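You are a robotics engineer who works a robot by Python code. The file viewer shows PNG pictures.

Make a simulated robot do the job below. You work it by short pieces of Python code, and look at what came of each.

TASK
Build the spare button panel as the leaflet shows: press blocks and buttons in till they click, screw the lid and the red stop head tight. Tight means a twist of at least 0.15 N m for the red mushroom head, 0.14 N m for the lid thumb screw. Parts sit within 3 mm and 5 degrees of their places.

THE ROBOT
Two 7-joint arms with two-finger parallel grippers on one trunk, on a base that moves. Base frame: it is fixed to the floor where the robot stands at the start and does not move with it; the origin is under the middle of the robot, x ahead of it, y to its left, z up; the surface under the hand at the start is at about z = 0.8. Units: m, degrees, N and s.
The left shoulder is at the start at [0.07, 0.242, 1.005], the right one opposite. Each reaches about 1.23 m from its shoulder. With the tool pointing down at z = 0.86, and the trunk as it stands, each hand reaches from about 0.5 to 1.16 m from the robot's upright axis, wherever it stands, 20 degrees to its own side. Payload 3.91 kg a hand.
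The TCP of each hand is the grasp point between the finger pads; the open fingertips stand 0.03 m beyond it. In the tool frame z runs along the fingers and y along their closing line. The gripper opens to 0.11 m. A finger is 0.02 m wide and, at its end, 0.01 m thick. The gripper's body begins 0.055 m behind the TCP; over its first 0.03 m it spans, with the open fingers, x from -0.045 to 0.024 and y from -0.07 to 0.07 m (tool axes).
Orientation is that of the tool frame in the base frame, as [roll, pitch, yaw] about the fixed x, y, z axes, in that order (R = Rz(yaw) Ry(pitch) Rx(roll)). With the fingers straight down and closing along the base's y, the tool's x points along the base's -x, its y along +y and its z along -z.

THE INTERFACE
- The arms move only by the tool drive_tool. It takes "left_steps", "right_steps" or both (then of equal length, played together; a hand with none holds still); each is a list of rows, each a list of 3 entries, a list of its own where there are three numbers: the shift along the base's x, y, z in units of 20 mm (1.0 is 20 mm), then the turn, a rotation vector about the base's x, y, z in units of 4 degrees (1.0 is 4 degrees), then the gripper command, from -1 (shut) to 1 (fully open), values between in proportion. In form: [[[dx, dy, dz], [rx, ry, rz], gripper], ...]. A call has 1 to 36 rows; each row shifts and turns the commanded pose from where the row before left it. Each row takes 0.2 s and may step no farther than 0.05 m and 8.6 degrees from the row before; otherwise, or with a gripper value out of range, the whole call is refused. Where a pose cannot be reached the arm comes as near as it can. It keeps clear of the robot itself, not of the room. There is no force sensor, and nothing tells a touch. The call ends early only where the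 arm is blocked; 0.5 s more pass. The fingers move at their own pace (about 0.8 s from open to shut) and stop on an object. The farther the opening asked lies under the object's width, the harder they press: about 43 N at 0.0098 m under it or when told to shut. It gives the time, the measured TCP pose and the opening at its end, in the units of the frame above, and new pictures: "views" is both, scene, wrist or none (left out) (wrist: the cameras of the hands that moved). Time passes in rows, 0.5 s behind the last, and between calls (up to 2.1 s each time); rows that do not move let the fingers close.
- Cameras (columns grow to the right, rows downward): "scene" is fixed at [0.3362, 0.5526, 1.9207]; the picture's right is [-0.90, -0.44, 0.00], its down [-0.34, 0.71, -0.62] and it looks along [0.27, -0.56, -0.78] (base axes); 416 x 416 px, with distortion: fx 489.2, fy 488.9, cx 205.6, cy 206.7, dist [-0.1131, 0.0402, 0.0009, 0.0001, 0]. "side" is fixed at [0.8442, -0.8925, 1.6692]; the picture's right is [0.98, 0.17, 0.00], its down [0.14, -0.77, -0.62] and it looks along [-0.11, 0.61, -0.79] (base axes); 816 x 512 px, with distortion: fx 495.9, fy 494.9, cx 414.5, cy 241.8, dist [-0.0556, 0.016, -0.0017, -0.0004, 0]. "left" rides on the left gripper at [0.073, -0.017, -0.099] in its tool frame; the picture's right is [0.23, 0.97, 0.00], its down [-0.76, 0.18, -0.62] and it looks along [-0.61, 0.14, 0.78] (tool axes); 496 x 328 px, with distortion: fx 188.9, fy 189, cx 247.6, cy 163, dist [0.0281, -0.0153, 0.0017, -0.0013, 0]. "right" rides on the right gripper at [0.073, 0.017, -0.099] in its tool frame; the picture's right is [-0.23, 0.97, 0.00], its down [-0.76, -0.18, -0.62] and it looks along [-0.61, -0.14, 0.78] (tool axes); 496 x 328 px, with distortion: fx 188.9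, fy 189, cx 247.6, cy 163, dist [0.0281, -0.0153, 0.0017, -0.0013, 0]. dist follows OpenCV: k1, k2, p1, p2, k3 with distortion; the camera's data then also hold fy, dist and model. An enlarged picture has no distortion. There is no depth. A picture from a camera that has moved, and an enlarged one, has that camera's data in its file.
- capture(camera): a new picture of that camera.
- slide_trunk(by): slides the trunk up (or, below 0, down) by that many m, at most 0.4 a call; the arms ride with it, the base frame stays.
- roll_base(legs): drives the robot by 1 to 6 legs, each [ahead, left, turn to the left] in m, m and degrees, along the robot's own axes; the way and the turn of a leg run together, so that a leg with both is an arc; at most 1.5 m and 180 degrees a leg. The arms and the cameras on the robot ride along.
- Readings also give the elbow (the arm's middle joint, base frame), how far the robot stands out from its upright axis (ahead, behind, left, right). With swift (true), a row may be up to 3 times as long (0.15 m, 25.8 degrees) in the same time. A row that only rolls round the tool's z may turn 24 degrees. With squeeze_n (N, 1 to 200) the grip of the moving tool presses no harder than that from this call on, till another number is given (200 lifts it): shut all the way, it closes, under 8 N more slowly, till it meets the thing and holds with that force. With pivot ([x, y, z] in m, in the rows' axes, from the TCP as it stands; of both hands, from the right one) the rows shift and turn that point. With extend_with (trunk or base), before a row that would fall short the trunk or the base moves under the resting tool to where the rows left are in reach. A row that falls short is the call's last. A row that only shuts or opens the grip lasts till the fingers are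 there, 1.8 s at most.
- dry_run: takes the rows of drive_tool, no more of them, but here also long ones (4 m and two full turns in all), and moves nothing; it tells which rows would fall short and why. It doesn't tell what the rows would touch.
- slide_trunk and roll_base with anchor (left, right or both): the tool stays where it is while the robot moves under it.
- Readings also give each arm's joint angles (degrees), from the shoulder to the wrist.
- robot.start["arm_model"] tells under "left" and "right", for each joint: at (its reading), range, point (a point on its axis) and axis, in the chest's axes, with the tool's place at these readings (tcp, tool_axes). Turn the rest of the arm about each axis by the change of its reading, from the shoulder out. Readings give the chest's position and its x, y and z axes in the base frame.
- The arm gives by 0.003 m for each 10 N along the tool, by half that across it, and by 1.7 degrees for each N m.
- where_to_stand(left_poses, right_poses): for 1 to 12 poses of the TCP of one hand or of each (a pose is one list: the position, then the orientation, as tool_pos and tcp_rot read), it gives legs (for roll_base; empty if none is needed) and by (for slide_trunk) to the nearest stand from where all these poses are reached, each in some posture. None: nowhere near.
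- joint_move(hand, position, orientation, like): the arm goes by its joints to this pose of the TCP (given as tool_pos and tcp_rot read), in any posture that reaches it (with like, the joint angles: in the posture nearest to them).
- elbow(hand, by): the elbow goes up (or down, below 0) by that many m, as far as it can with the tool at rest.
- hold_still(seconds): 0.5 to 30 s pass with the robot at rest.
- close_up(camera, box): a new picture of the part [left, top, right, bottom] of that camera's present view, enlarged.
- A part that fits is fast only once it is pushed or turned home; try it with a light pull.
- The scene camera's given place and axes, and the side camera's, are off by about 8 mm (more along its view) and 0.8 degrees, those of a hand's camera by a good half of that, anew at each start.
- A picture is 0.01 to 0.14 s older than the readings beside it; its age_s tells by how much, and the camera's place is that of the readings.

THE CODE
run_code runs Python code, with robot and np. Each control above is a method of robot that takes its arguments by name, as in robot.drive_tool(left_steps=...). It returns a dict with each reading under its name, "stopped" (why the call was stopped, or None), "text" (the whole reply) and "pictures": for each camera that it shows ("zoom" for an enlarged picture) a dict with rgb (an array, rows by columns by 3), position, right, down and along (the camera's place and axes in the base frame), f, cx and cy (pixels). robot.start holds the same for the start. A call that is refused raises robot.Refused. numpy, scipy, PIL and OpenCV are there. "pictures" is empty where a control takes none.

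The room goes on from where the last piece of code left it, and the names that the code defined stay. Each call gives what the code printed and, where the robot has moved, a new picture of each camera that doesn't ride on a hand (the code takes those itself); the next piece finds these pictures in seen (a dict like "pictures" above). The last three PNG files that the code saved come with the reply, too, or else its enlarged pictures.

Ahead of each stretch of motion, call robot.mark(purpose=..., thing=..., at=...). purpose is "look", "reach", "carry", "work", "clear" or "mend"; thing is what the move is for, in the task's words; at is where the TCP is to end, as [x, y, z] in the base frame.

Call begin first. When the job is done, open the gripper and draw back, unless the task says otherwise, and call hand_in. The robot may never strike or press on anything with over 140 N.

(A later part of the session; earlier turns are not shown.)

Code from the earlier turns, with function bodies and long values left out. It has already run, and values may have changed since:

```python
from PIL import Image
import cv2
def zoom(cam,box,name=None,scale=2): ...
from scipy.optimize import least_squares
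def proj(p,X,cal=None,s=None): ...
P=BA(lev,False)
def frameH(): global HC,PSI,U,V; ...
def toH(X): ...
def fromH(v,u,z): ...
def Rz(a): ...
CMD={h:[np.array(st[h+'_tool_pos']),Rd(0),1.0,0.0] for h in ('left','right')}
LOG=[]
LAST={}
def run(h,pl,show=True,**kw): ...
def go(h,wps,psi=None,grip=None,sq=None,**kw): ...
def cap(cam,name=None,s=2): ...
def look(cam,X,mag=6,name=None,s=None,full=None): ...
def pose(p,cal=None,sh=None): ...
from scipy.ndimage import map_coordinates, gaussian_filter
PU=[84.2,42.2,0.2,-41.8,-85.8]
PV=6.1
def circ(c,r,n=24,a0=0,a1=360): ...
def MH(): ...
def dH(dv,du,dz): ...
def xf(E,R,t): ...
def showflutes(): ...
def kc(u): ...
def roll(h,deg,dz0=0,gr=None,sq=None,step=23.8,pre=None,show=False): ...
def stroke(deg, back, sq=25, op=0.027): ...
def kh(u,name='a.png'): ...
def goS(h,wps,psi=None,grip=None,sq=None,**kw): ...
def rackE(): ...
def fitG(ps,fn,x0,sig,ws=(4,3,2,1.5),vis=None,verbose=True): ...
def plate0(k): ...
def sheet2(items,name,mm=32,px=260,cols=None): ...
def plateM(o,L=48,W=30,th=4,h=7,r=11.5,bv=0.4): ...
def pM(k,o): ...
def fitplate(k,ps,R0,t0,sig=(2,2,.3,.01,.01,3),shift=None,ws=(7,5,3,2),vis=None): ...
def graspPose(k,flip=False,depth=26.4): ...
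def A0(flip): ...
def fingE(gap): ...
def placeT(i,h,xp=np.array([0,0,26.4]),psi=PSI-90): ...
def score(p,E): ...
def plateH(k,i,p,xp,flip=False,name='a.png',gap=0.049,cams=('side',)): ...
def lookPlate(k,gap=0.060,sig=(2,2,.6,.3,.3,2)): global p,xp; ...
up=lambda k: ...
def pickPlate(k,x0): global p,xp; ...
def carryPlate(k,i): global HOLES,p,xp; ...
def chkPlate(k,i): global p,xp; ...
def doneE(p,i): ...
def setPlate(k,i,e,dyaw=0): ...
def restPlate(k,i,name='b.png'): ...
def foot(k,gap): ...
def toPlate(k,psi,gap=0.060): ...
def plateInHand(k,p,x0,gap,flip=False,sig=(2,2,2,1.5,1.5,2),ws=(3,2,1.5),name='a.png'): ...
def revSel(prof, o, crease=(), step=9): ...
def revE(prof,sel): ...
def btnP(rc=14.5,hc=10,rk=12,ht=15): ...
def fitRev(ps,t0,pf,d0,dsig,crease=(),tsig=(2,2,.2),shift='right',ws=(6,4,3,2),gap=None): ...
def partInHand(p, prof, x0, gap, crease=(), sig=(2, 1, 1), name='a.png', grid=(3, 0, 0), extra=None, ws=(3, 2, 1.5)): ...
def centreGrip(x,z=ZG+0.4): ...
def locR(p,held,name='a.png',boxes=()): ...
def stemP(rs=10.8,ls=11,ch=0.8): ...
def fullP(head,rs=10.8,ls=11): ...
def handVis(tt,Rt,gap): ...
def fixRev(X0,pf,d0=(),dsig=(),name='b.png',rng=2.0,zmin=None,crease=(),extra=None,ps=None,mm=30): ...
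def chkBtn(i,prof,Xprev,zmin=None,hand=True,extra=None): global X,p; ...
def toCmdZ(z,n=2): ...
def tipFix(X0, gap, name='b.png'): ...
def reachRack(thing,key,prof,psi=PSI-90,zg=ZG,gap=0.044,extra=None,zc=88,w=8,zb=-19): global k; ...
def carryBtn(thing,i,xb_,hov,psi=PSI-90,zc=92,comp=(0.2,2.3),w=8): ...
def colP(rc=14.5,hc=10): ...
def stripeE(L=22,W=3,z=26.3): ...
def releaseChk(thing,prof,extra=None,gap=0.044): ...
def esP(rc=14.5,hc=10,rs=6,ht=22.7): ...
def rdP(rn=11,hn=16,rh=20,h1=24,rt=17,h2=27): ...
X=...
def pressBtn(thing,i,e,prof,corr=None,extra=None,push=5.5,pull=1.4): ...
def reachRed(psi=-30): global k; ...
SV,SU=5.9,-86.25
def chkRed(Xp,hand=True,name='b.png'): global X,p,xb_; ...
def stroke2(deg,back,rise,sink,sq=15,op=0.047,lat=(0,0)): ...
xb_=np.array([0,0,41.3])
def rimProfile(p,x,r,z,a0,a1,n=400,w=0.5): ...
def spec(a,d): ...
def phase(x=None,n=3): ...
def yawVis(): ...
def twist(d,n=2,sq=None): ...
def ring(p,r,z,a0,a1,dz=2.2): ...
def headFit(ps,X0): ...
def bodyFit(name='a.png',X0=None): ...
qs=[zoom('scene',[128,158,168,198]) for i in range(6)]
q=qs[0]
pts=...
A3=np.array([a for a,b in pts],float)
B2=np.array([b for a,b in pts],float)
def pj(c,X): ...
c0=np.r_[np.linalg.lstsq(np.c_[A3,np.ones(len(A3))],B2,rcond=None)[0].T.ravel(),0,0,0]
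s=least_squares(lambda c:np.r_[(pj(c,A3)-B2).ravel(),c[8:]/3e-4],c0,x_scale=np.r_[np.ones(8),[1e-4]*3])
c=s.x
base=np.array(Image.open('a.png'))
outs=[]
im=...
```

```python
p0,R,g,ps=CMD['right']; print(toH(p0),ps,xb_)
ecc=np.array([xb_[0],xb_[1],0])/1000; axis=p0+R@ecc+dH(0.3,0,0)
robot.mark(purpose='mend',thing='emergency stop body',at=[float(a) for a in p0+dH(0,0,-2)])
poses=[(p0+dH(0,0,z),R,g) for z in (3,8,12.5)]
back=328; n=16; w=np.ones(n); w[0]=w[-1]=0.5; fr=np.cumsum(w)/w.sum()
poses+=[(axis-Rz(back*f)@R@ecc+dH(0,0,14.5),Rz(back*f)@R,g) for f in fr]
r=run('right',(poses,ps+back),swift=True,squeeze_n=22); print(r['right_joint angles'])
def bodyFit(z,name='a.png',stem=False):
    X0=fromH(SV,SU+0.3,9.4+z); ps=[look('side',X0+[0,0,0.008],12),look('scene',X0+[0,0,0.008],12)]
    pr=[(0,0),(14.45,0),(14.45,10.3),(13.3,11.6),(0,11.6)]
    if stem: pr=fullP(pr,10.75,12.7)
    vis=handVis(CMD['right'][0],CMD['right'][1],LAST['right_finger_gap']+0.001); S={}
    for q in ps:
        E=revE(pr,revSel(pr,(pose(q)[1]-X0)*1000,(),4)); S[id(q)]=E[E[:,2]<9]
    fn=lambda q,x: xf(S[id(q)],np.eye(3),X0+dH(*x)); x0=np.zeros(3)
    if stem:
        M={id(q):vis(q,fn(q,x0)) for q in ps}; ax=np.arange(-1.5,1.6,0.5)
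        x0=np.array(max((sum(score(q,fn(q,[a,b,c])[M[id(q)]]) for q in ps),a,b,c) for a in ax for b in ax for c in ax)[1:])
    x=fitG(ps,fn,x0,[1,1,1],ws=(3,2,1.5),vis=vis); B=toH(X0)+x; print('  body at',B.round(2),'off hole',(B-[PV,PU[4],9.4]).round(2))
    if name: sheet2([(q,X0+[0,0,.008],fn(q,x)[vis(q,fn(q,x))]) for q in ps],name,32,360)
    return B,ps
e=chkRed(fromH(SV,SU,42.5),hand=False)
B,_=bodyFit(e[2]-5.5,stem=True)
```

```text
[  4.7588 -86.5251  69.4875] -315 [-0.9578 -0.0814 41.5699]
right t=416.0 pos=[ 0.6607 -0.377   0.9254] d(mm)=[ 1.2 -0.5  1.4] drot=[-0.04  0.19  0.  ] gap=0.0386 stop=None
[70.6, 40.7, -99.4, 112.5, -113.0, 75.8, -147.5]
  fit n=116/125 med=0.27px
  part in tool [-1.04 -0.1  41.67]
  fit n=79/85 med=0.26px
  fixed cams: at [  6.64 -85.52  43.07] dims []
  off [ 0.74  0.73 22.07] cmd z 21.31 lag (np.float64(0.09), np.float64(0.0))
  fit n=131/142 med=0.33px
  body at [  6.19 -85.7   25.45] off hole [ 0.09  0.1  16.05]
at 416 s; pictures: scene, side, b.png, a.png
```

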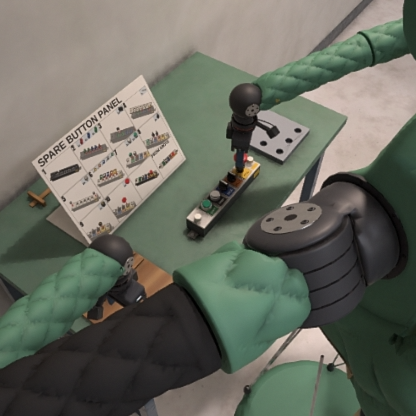

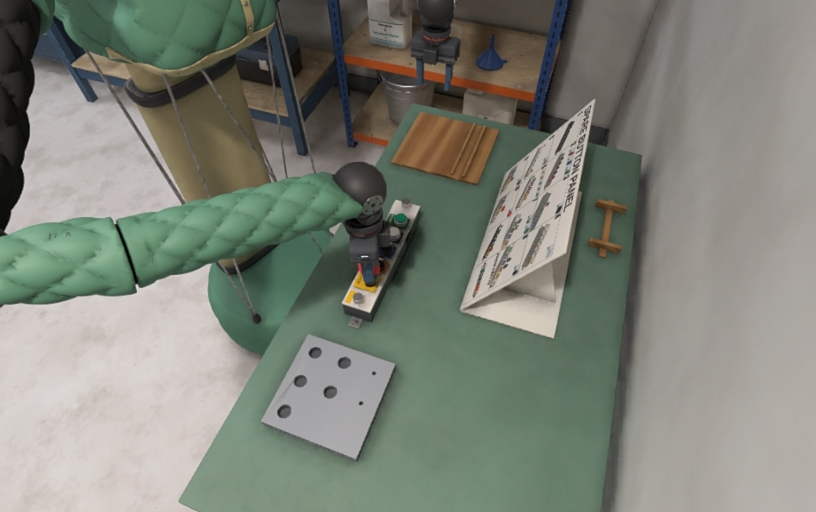

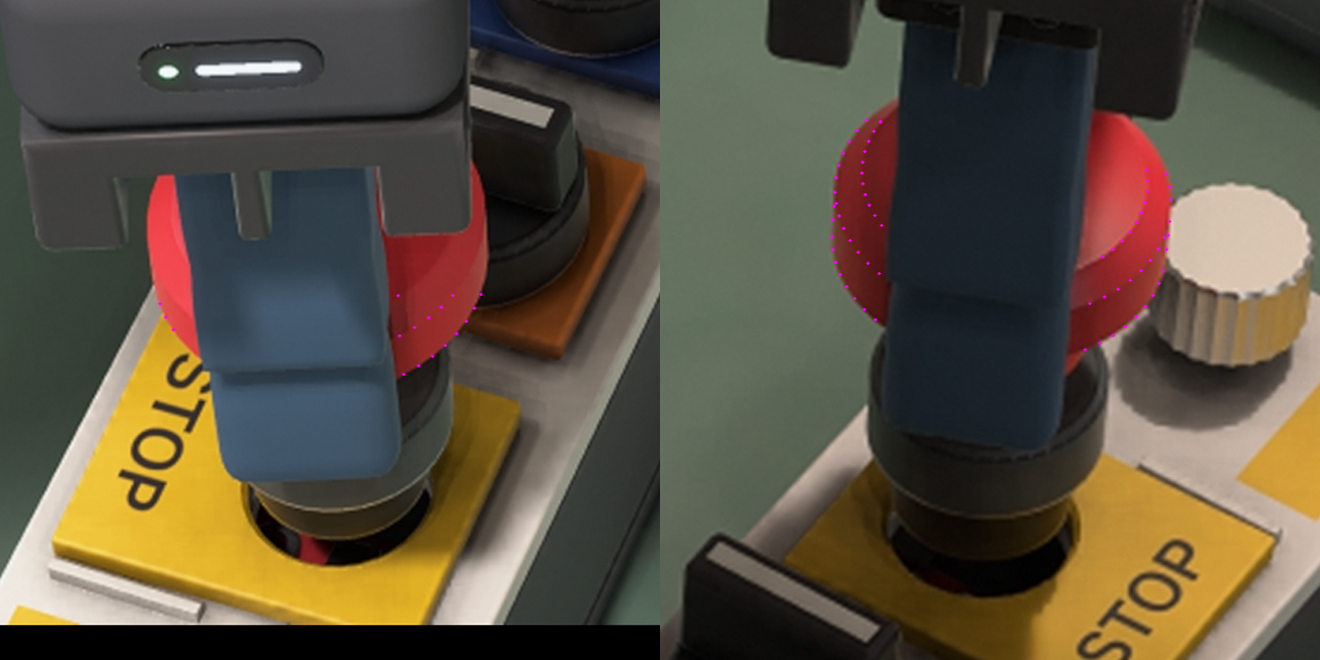

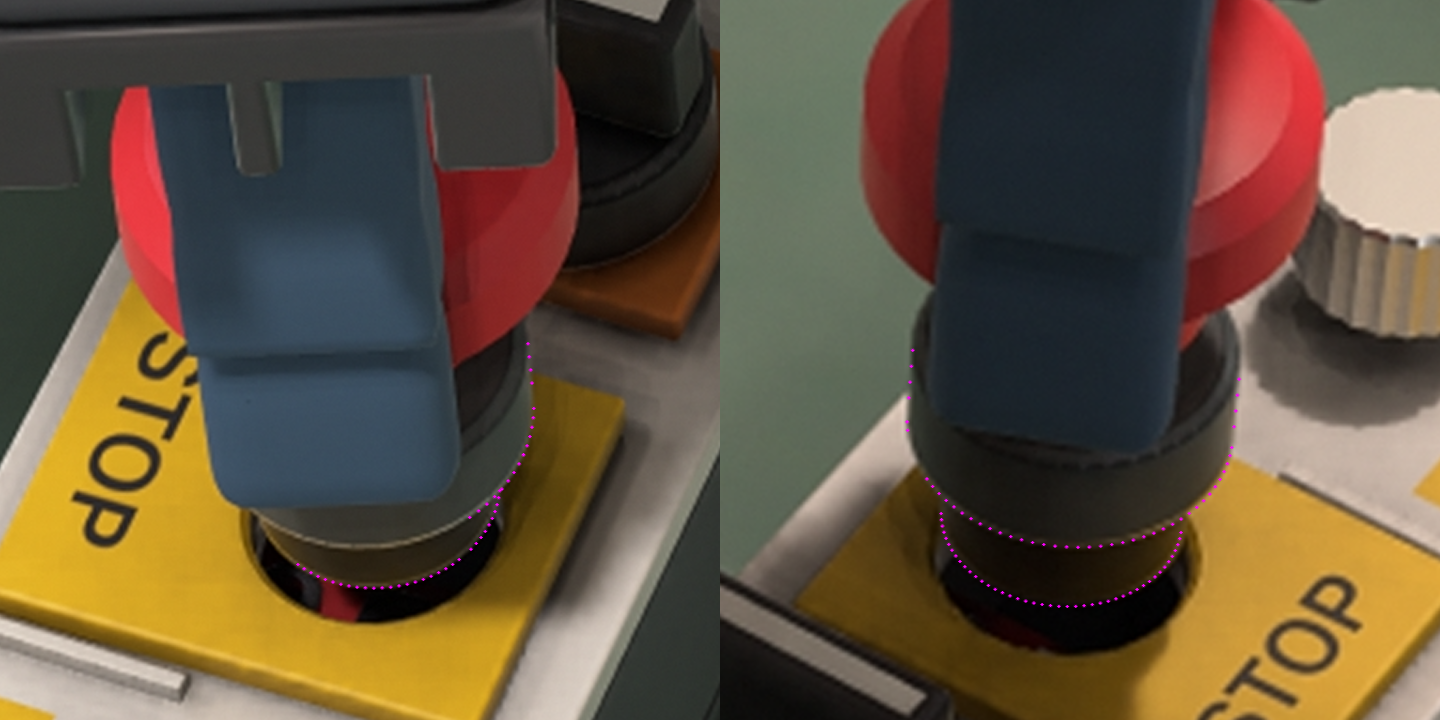

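```python
p0,R,g,ps=CMD['right']; z0=16.05
zs=[14.5,11.5,8,5,2.5,0,-2,-3.5,-4.8]
run('right',([(p0+dH(-0.1,0,z-z0),R,g) for z in zs],ps))
B1,q1=bodyFit(0,None); e1=chkRed(fromH(SV,SU,26.8),hand=False,name=None)
go('right',[CMD['right'][0]+dH(0,0,4.8+1.4)],n=3)
B2,q2=bodyFit(0,'a.png'); e2=chkRed(X,hand=False); print('rise',(B2-B1).round(2),(e2-e1).round(2))
```

```text
right t=417.9 pos=[ 0.6607 -0.3762  0.9066] d(mm)=[1.3 0.3 3.5] drot=[-0.14  0.17 -0.1 ] gap=0.0386 stop=None
  fit n=45/46 med=0.23px
  body at [  6.03 -85.83   9.67] off hole [-0.07 -0.03  0.27]
  fit n=115/125 med=0.26px
  part in tool [-1.01 -0.09 41.62]
  fit n=74/80 med=0.29px
  fixed cams: at [  6.22 -85.72  26.63] dims []
  off [0.32 0.53 5.63] cmd z 0.51 lag (np.float64(-0.03), np.float64(-0.1))
right t=418.9 pos=[ 0.6595 -0.3778  0.909 ] d(mm)=[ 0.1 -1.3 -0.3] drot=[-0.14  0.17 -0.1 ] gap=0.0386 stop=None
  fit n=48/57 med=0.12px
  body at [  6.1  -86.32  10.18] off hole [ 0.   -0.52  0.78]
  fit n=115/125 med=0.26px
  part in tool [-1.01 -0.08 41.64]
  fit n=68/74 med=0.27px
  fixed cams: at [  5.96 -85.68  28.48] dims []
  off [0.06 0.57 7.48] cmd z 6.7 lag (np.float64(-0.06), np.float64(-0.1))
rise [ 0.07 -0.49  0.51] [-0.26  0.04  1.84]
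at 419 s; pictures: scene, side, a.png, b.png
```

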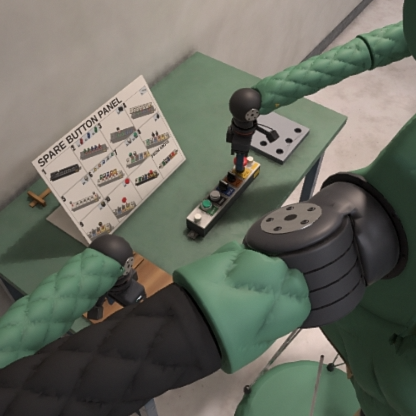

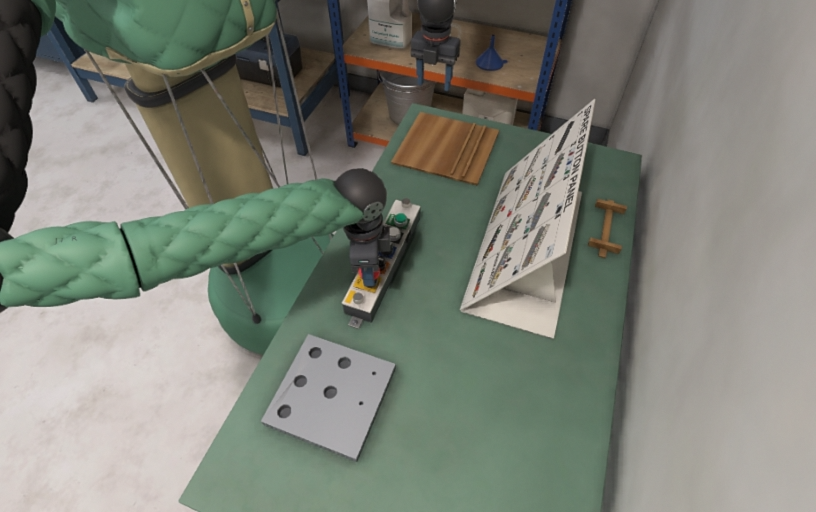

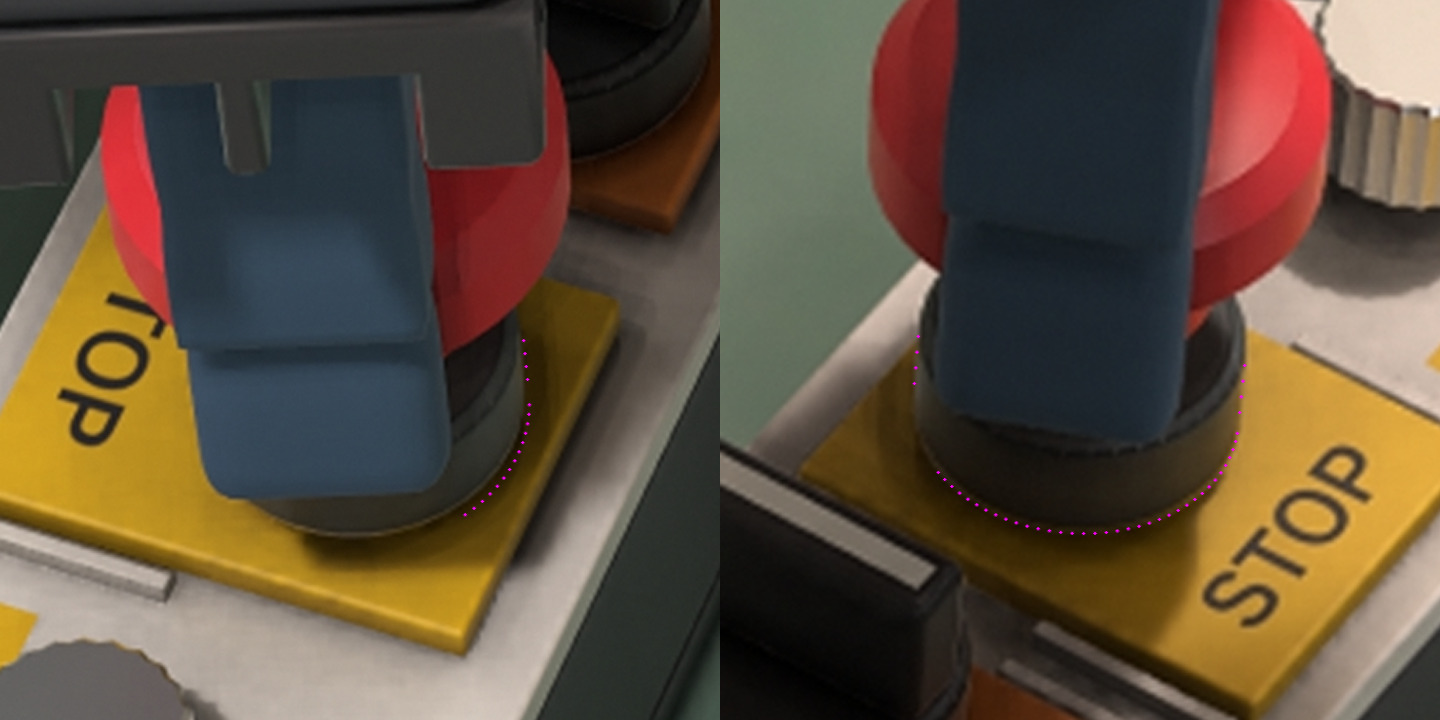

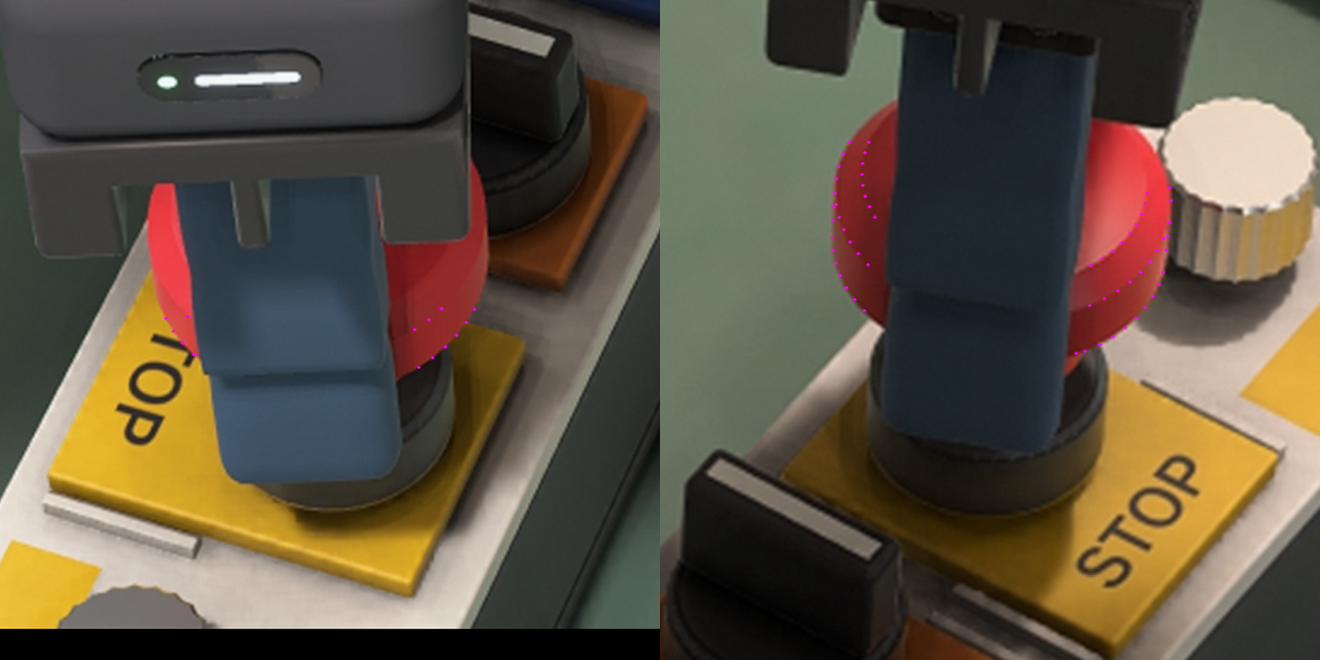

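```python
for l in LOG[:40]:
    h=l[0]; r=l[3]; print(h,r['time_s'],'cmd',toH(l[1]).round(1),'read',toH(np.array(r[h+'_tool_pos'])).round(1),r[h+'_finger_gap'])
print(robot.start['text'][:3000])
```

```text
left 3.1 cmd [ 29.4 407.3  90. ] read [ 28.7 407.7  91. ] 0.034
left 5.0 cmd [ 32.2 407.6   8.4] read [ 31.5 408.4  10.9] 0.0283
left 5.7 cmd [ 32.2 407.6   8.4] read [ 32.  408.4  10.5] 0.0129
left 9.7 cmd [ 7.3 41.7 53. ] read [ 9.  41.3 55.1] 0.0129
left 11.0 cmd [ 5.4 42.1 17.2] read [ 6.1 41.7 18.9] 0.0129
left 12.0 cmd [ 5.3 41.9  6.2] read [ 6.7 43.2  8.6] 0.0129
left 12.8 cmd [ 5.3 41.9  0.2] read [ 6.7 43.2  8.6] 0.0129
left 13.6 cmd [ 5.3 41.9  8.7] read [ 6.7 43.2  8.6] 0.0129
left 14.5 cmd [ 5.3 41.9 12.7] read [ 6.2 43.6 14.3] 0.0135
left 15.3 cmd [ 5.6 41.4 19.7] read [ 6.1 41.4 22.4] 0.0128
left 15.8 cmd [ 5.6 41.4 18.2] read [ 6.3 41.9 19.3] 0.0128
left 16.8 cmd [ 5.2 41.2 10.8] read [ 5.  40.3 12.3] 0.0128
left 17.3 cmd [ 5.2 41.2  9.3] read [ 6.3 41.7 10.2] 0.0128
left 18.0 cmd [ 5.2 41.2  7.8] read [ 4.8 40.8 10. ] 0.0128
left 18.3 cmd [ 5.2 41.2  6.3] read [ 4.8 40.8  9.9] 0.0128
left 19.0 cmd [ 5.2 41.2  0.8] read [ 6.  42.9  8.1] 0.0128
left 19.9 cmd [ 5.2 41.2  8.4] read [ 6.1 42.8  8.1] 0.0128
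left 20.7 cmd [ 5.2 41.2  8.4] read [ 5.5 41.8 10.5] 0.0218
left 24.7 cmd [-74.3 446.2   8.6] read [-73.4 446.9  10.5] 0.0297
left 25.4 cmd [-74.3 446.2   8.6] read [-72.5 446.5  10.2] 0.0127
left 29.7 cmd [ 5.8 -0.5 17.9] read [ 7.2 -1.4 17.3] 0.0127
left 30.8 cmd [6.1 0.7 1.8] read [ 6.8 -0.3  8.7] 0.0127
left 31.4 cmd [6.1 0.7 8.1] read [ 6.9 -0.4  8.7] 0.0127
left 32.2 cmd [6.1 0.7 8.1] read [ 6.4 -0.2  9.2] 0.0197
left 36.8 cmd [ 71.8 448.4  24.6] read [ 70.9 447.1  26.2] 0.0197
left 37.7 cmd [ 73.1 450.1   9.2] read [ 72.9 451.2   8.5] 0.0197
left 38.5 cmd [ 73.1 450.1   9.2] read [ 73.1 451.    8.7] 0.0128
left 43.1 cmd [  4.9 -41.7  17.1] read [  5.9 -42.2  17.4] 0.0128
left 44.5 cmd [  5.3 -41.1   0.7] read [  5.5 -42.5   7.3] 0.0126
left 45.4 cmd [  5.3 -41.1   7.5] read [  5.6 -42.5   7.3] 0.0126
left 46.1 cmd [  5.3 -41.1   7.5] read [  5.5 -41.    7.8] 0.0208
left 50.6 cmd [106.1 439.9   9.6] read [107.3 439.9   9.6] 0.0286
left 51.6 cmd [106.1 439.9   9.6] read [107.3 438.5  11.5] 0.0126
left 55.7 cmd [ 8.5 84.1 17.5] read [10.5 84.7 18.7] 0.0126
left 56.9 cmd [ 8.1 84.1  2.1] read [ 9.3 83.6  9.6] 0.0126
left 57.8 cmd [ 8.1 84.1  8.8] read [ 9.4 83.5  9.6] 0.0126
left 58.6 cmd [ 8.1 84.1  8.8] read [ 8.9 82.1  9.5] 0.0188
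left 61.5 cmd [-46.4 311.9   9.6] read [-45.9 310.7  11.8] 0.0278
left 62.2 cmd [-46.4 311.9   9.6] read [-45.4 310.6  11.5] 0.0129
left 66.0 cmd [  5.2 -85.3  17.9] read [  6.4 -85.3  18.9] 0.0127
time_s: 0.0
left_tool_pos: [0.895, 0.2044, 1.1017]
left_tcp_rot: [179.9, 0.0, 180.0]
left_finger_gap: 0.1098
left_joint angles: [97.8, 32.0, -69.2, 75.8, 90.3, -115.4, 45.1]
left_elbow: [0.5412, 0.4977, 1.0789]
right_tool_pos: [0.5774, -0.4638, 1.1405]
right_tcp_rot: [179.8, 0.0, -180.0]
right_finger_gap: 0.11
right_joint angles: [-5.2, 120.3, 24.8, 113.1, -55.3, 93.0, -147.7]
right_elbow: [0.1301, -0.701, 1.2882]
trunk travel left (down, up): [-0.45, 0.49]
robot x, y, heading: [-0.0008, -0.0007, 0.1]
stands out: [0.962, 0.27, 0.594, 0.803]
chest position: [0.0092, -0.0023, 1.0036]
chest axes: [[1.0, 0.0, -0.0086], [0.0, 1.0, 0.0019], [0.0086, -0.0019, 1.0]]
at 419 s; pictures: none, as the robot has not moved
```

```python
p0,R,g,ps=CMD['right']; z0=7.48-5.63
robot.mark(purpose='mend',thing='emergency stop body',at=[float(a) for a in p0+dH(0,0,-z0)])
zs=[4,9,14,17,17,14.5,11,7,3.5,1,-1.5,-4,-6.2,-7.6]
run('right',([(p0+dH(0.15,0,z-z0),R,g) for z in zs],ps),squeeze_n=34)
B1,q1=bodyFit(0,'a.png'); e1=chkRed(fromH(SV,SU,26.6),hand=False)
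```

```text
right t=421.8 pos=[ 0.6614 -0.3773  0.9079] d(mm)=[ 1.9 -0.8  8. ] drot=[-0.1  -0.02 -0.2 ] gap=0.0378 stop=None
  fit n=37/37 med=0.39px
  body at [  6.37 -86.4    9.62] off hole [ 0.27 -0.6   0.22]
  fit n=117/125 med=0.27px
  part in tool [-1.03 -0.1  41.67]
  fit n=74/80 med=0.25px
  fixed cams: at [  6.44 -86.09  26.55] dims []
  off [0.54 0.16 5.55] cmd z -2.78 lag (np.float64(-0.03), np.float64(-0.2))
at 422 s; pictures: scene, side, a.png, b.png
```

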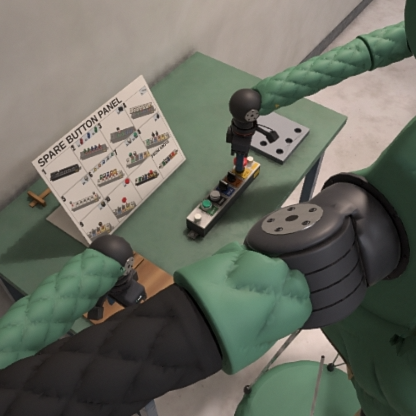

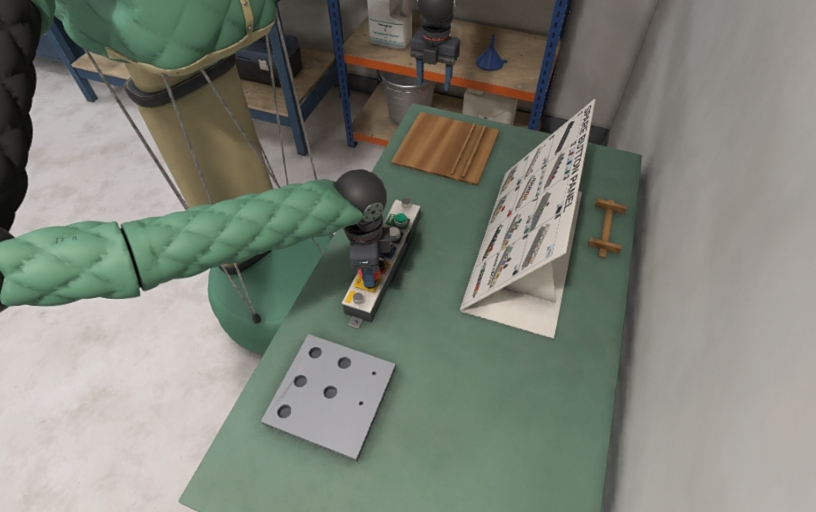

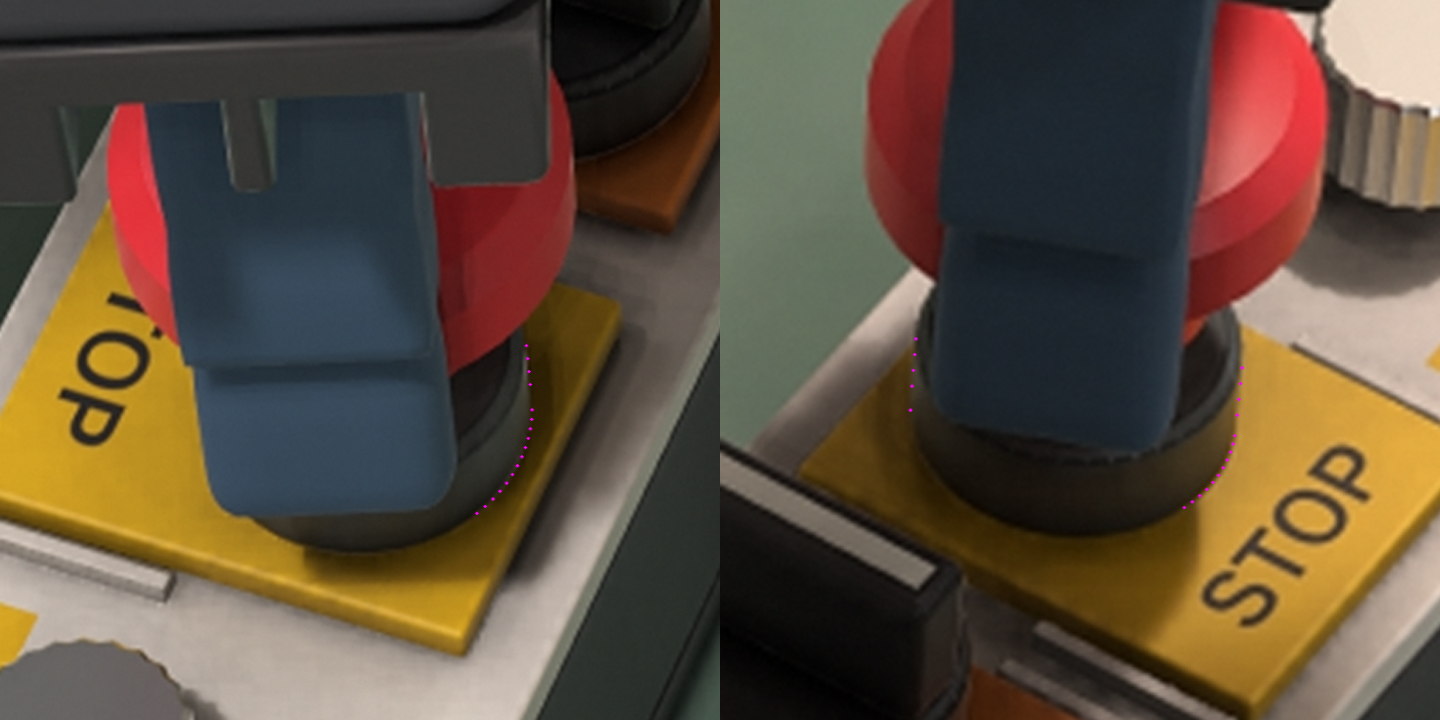

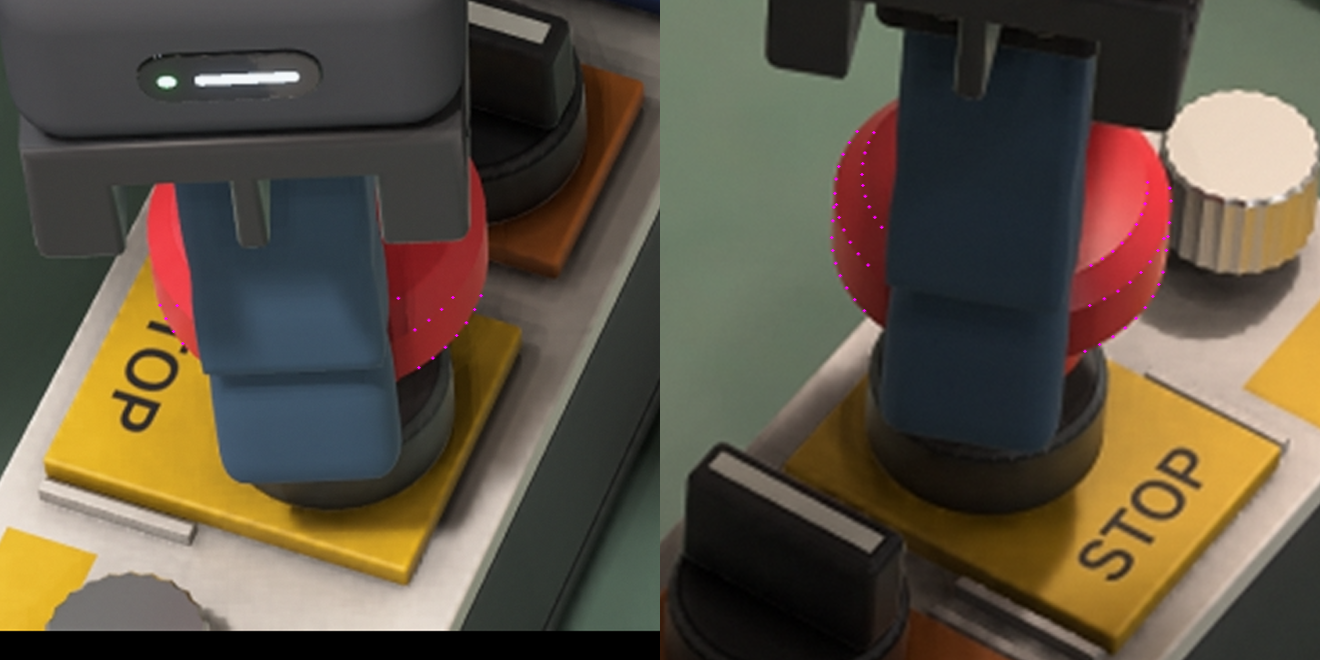

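```python
go('right',[CMD['right'][0]+dH(0,0,6.6)],n=3)
def ringH(p,a0,a1,c=(6.3,-86.3),r=13.9,z=20.0,dz=2.2):
    a=np.radians(np.linspace(a0,a1,700)); zz=np.linspace(dz,-dz,50)
    Q=HC+(np.stack([np.broadcast_to(c[0]+r*np.cos(a),(50,700)),np.broadcast_to(c[1]+r*np.sin(a),(50,700)),np.broadcast_to(z+zz[:,None],(50,700))],-1).reshape(-1,3)@MH().T)/1000
    uv=proj(p,Q,None,1); im=np.asarray(p['rgb']).astype(float)
    I=map_coordinates(im.mean(2),[uv[:,1],uv[:,0]],order=3).reshape(50,700); I=I-gaussian_filter(I,(0,30)); return np.clip(128+I*10,0,255).astype(np.uint8)
def avg(cam,X,mag,n=4):
    F=cap(cam); qs=[look(cam,X,mag,full=F) for i in range(n)]; q=qs[0]; q['rgb']=np.mean([a['rgb'] for a in qs],0); return q
def snap(): return dict(side=avg('side',fromH(SV,SU,26),12),scene=avg('scene',fromH(SV,SU,26),12),right=avg('right',fromH(SV,SU,21)-CMD['right'][1]@[-0.012,0,0],6))
S0=snap(); ph0=phase()
twist(-4,n=3,sq=3); S1=snap(); ph1=phase(); print(ph0,ph1)
im=np.vstack([ringH(S['scene'],70,160) for S in (S0,S1)]+[ringH(S['side'],-110,-20) for S in (S0,S1)])
Image.fromarray(cv2.resize(im,None,fx=1.5,fy=2.5)).save('a.png')
Image.fromarray(np.vstack([cv2.resize(np.clip(S['right']['rgb']*2,0,255).astype(np.uint8)[60:230],None,fx=2,fy=2,interpolation=cv2.INTER_CUBIC) for S in (S0,S1)])).save('b.png')
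```

```text
right t=422.6 pos=[ 0.6618 -0.3772  0.9081] d(mm)=[ 2.3 -0.7  1.6] drot=[-0.02  0.1  -0.2 ] gap=0.0378 stop=None
  fit n=94/94 med=0.43px
  part in tool [-0.96 -0.02 41.33]
  phase in hand [2.43 2.59 2.43 2.52 2.43 2.51] amp 0.031
-4 lag (np.float64(0.54), np.float64(0.6)) 0.55 gap 0.0384 J7 -144.2
  fit n=88/91 med=0.32px
  part in tool [-0.9  -0.02 41.25]
  phase in hand [2.5  2.63 2.46 2.64 2.5  2.57] amp 0.029
2.495638132864702 2.5673253158940565
at 423 s; pictures: scene, side, a.png, b.png
```

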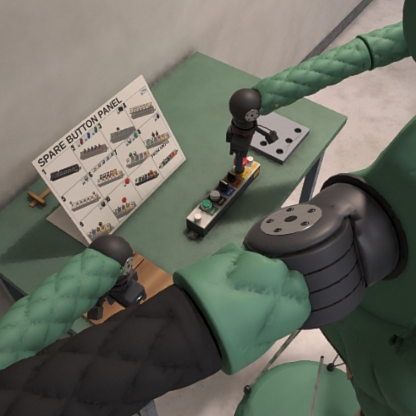

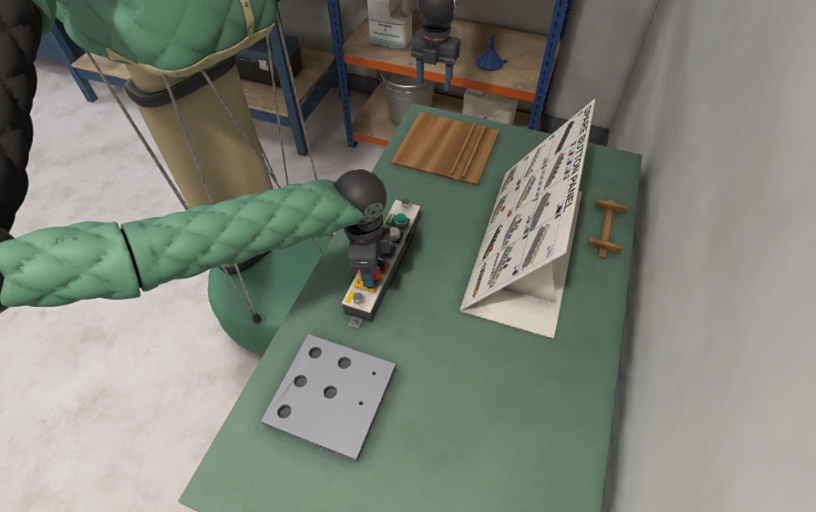

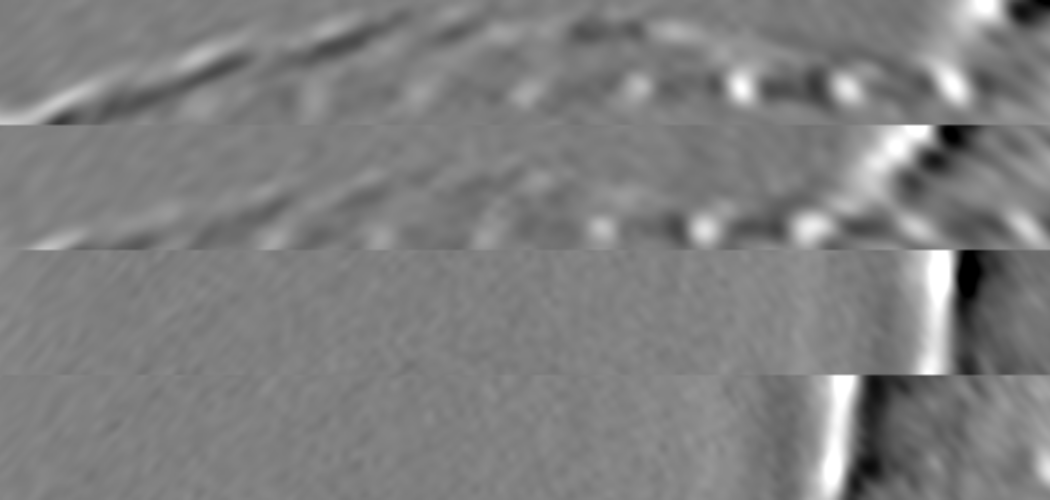

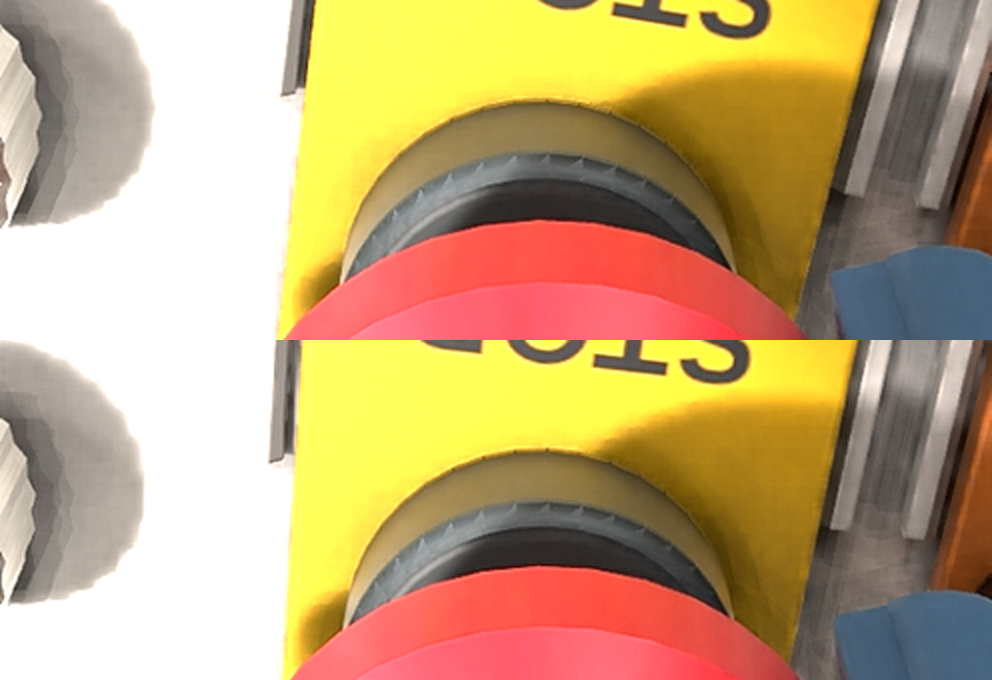

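```python
p0,R,g,ps=CMD['right']; z0=-1.0
robot.mark(purpose='mend',thing='emergency stop body',at=[float(a) for a in p0+dH(0,0,1)])
zs=[-0.5,3,11,22,32,37,37,32,24,17]
run('right',([(p0+dH(-0.4*min(1,i/4),-0.3*min(1,i/4),z-z0),R,g) for i,z in enumerate(zs)],ps),squeeze_n=34)
e=chkRed(fromH(SV,SU,43.5),hand=False)
B,_=bodyFit(e[2]-5.8,stem=True)
```

```text
right t=425.9 pos=[ 0.6608 -0.3762  0.9243] d(mm)=[ 1.7  0.6 -0.2] drot=[ 0.08  0.11 -0.  ] gap=0.038 stop=None
  fit n=115/125 med=0.20px
  part in tool [-0.93 -0.09 41.46]
  fit n=68/76 med=0.19px
  fixed cams: at [  6.39 -85.32  43.23] dims []
  off [ 0.49  0.93 22.23] cmd z 22.03 lag (np.float64(0.02), np.float64(-0.0))
  fit n=136/141 med=0.34px
  body at [  6.09 -85.44  25.57] off hole [-0.01  0.36 16.17]
at 426 s; pictures: scene, side, b.png, a.png
```

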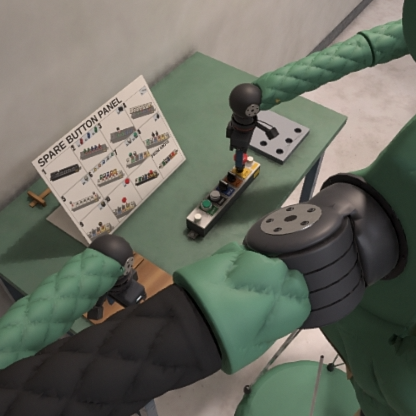

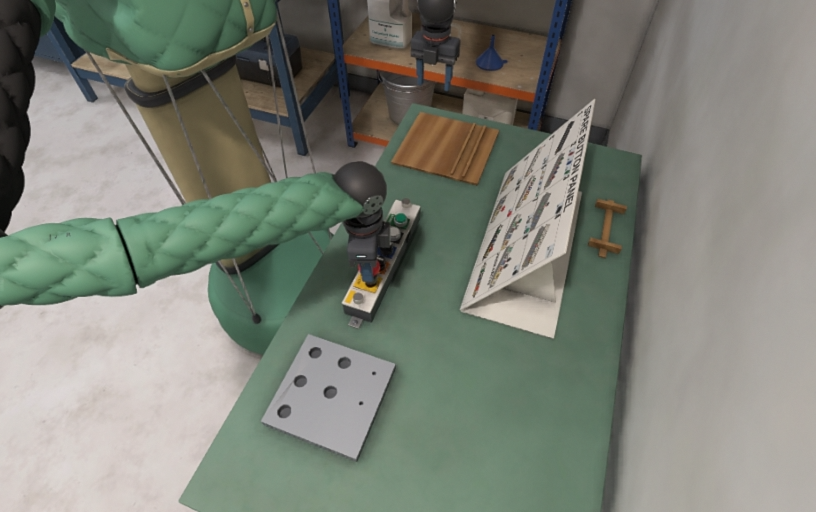

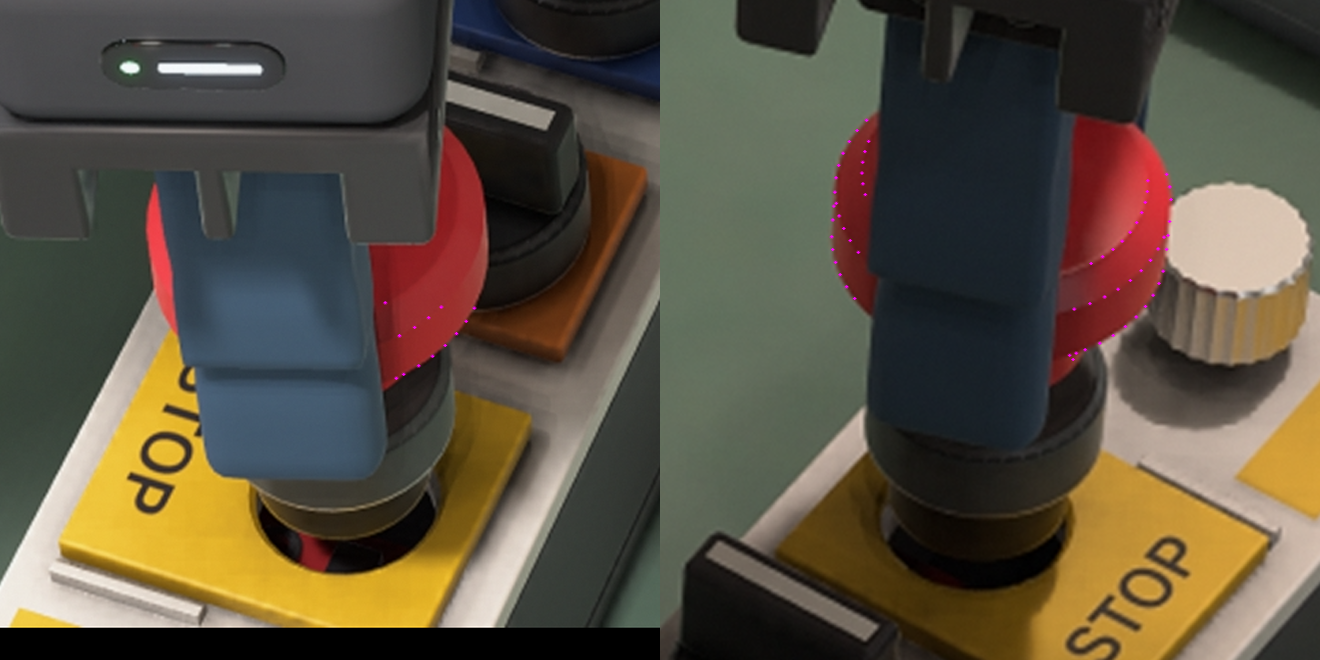

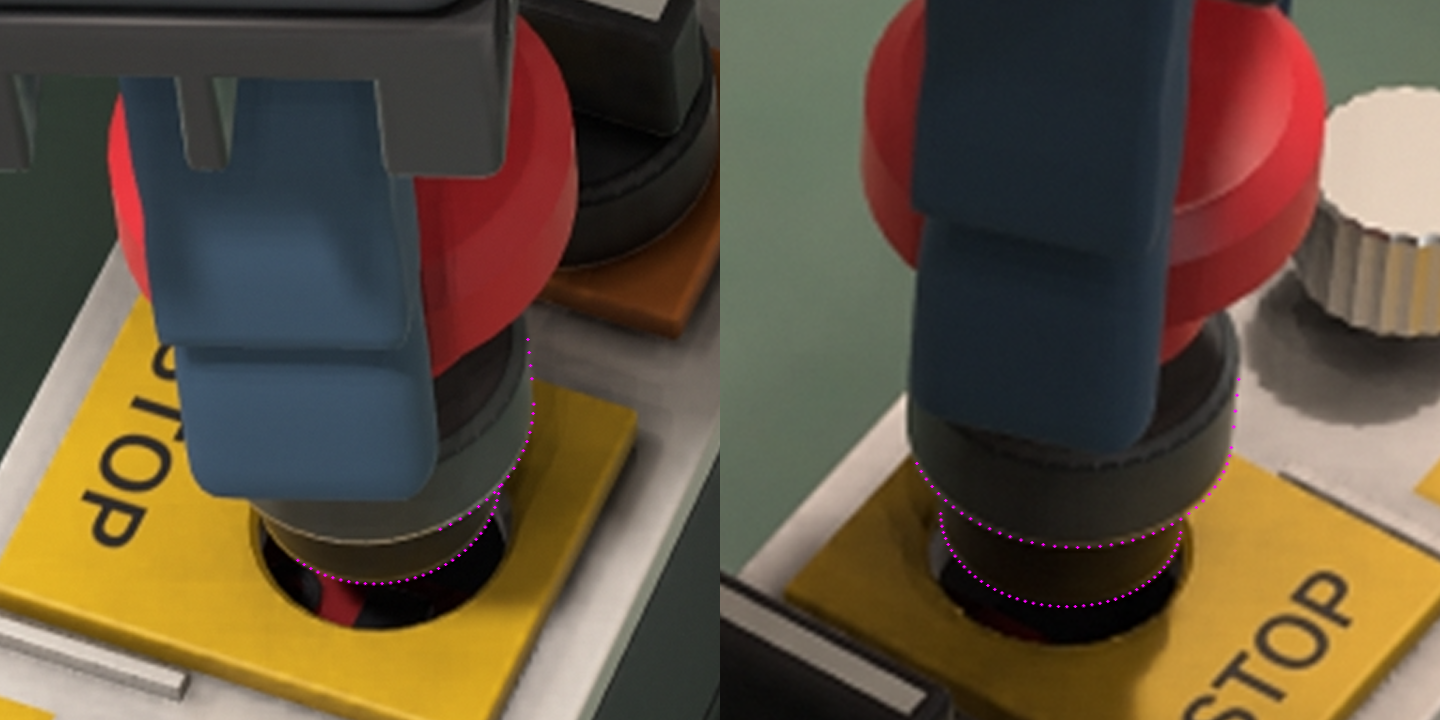

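```python
def plateChk(k='yellow',i=4,name='c.png'):
    X0=fromH(PV-7,PU[i],9.2); ps=[look('side',X0,12),look('scene',X0,12)]; hv=handVis(CMD['right'][0],CMD['right'][1],LAST['right_finger_gap']+0.001)
    def vis(q,E):
        H=np.array([toH(a) for a in E[:,:3]]); return hv(q,E)&(H[:,0]<-12)
    best=max((sum(score(q,(lambda E:E[vis(q,E)])(xf(pM(k,MH().T@(pose(q)[1]-X0)*1000),Rz(c)@MH(),X0+dH(a,b,0)))) for q in ps),a,b,c) for a in np.arange(-1.5,1.6,0.5) for b in (-0.6,0,0.6) for c in (-2,0,2))
    R,t,it=fitplate(k,ps,Rz(best[3])@MH(),X0+dH(best[1],best[2],0),sig=(1,1,.3,.01,.01,1.5),ws=(3,2,1.5),vis=vis)
    print('  plate hole off',(toH(t+R[:,0]*0.007)-[PV,PU[i],9.2]).round(2),'yaw',round(np.degrees(np.arctan2(R[1,0],R[0,0]))-PSI,2))
    if name: sheet2(it,name,40,330)
plateChk()
p0,R,g,ps=CMD['right']; z0=16.17+0.2
zs=[14.5,11.5,8,5,2.8,1.2,0.4]
run('right',([(p0+dH(-0.15,-0.6,z-z0),R,g) for z in zs],ps))
e=chkRed(fromH(SV,SU,27.3),hand=False); B,_=bodyFit(e[2]-5.5)
```

```text
fit n=26/30 med=0.10px
   yellow [-0.02 -0.18  0.11 -0.    0.   -0.49  0.    0.    0.  ] t [ 0.6544 -0.3755  0.8493] up -10.3 n [0. 0. 1.]
  plate hole off [ 0.51 -0.24  0.11] yaw -0.49
right t=427.5 pos=[ 0.6603 -0.3767  0.9083] d(mm)=[ 1.5  0.6 -0.2] drot=[ 0.08  0.11 -0.  ] gap=0.038 stop=None
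  fit n=115/125 med=0.19px
  part in tool [-0.93 -0.07 41.45]
  fit n=63/68 med=0.24px
  fixed cams: at [  5.96 -85.8   28.12] dims []
  off [0.06 0.45 7.12] cmd z 6.07 lag (np.float64(0.1), np.float64(-0.0))
  fit n=59/62 med=0.27px
  body at [  5.78 -86.13  10.95] off hole [-0.32 -0.33  1.55]
at 428 s; pictures: scene, side, c.png, b.png, a.png
```

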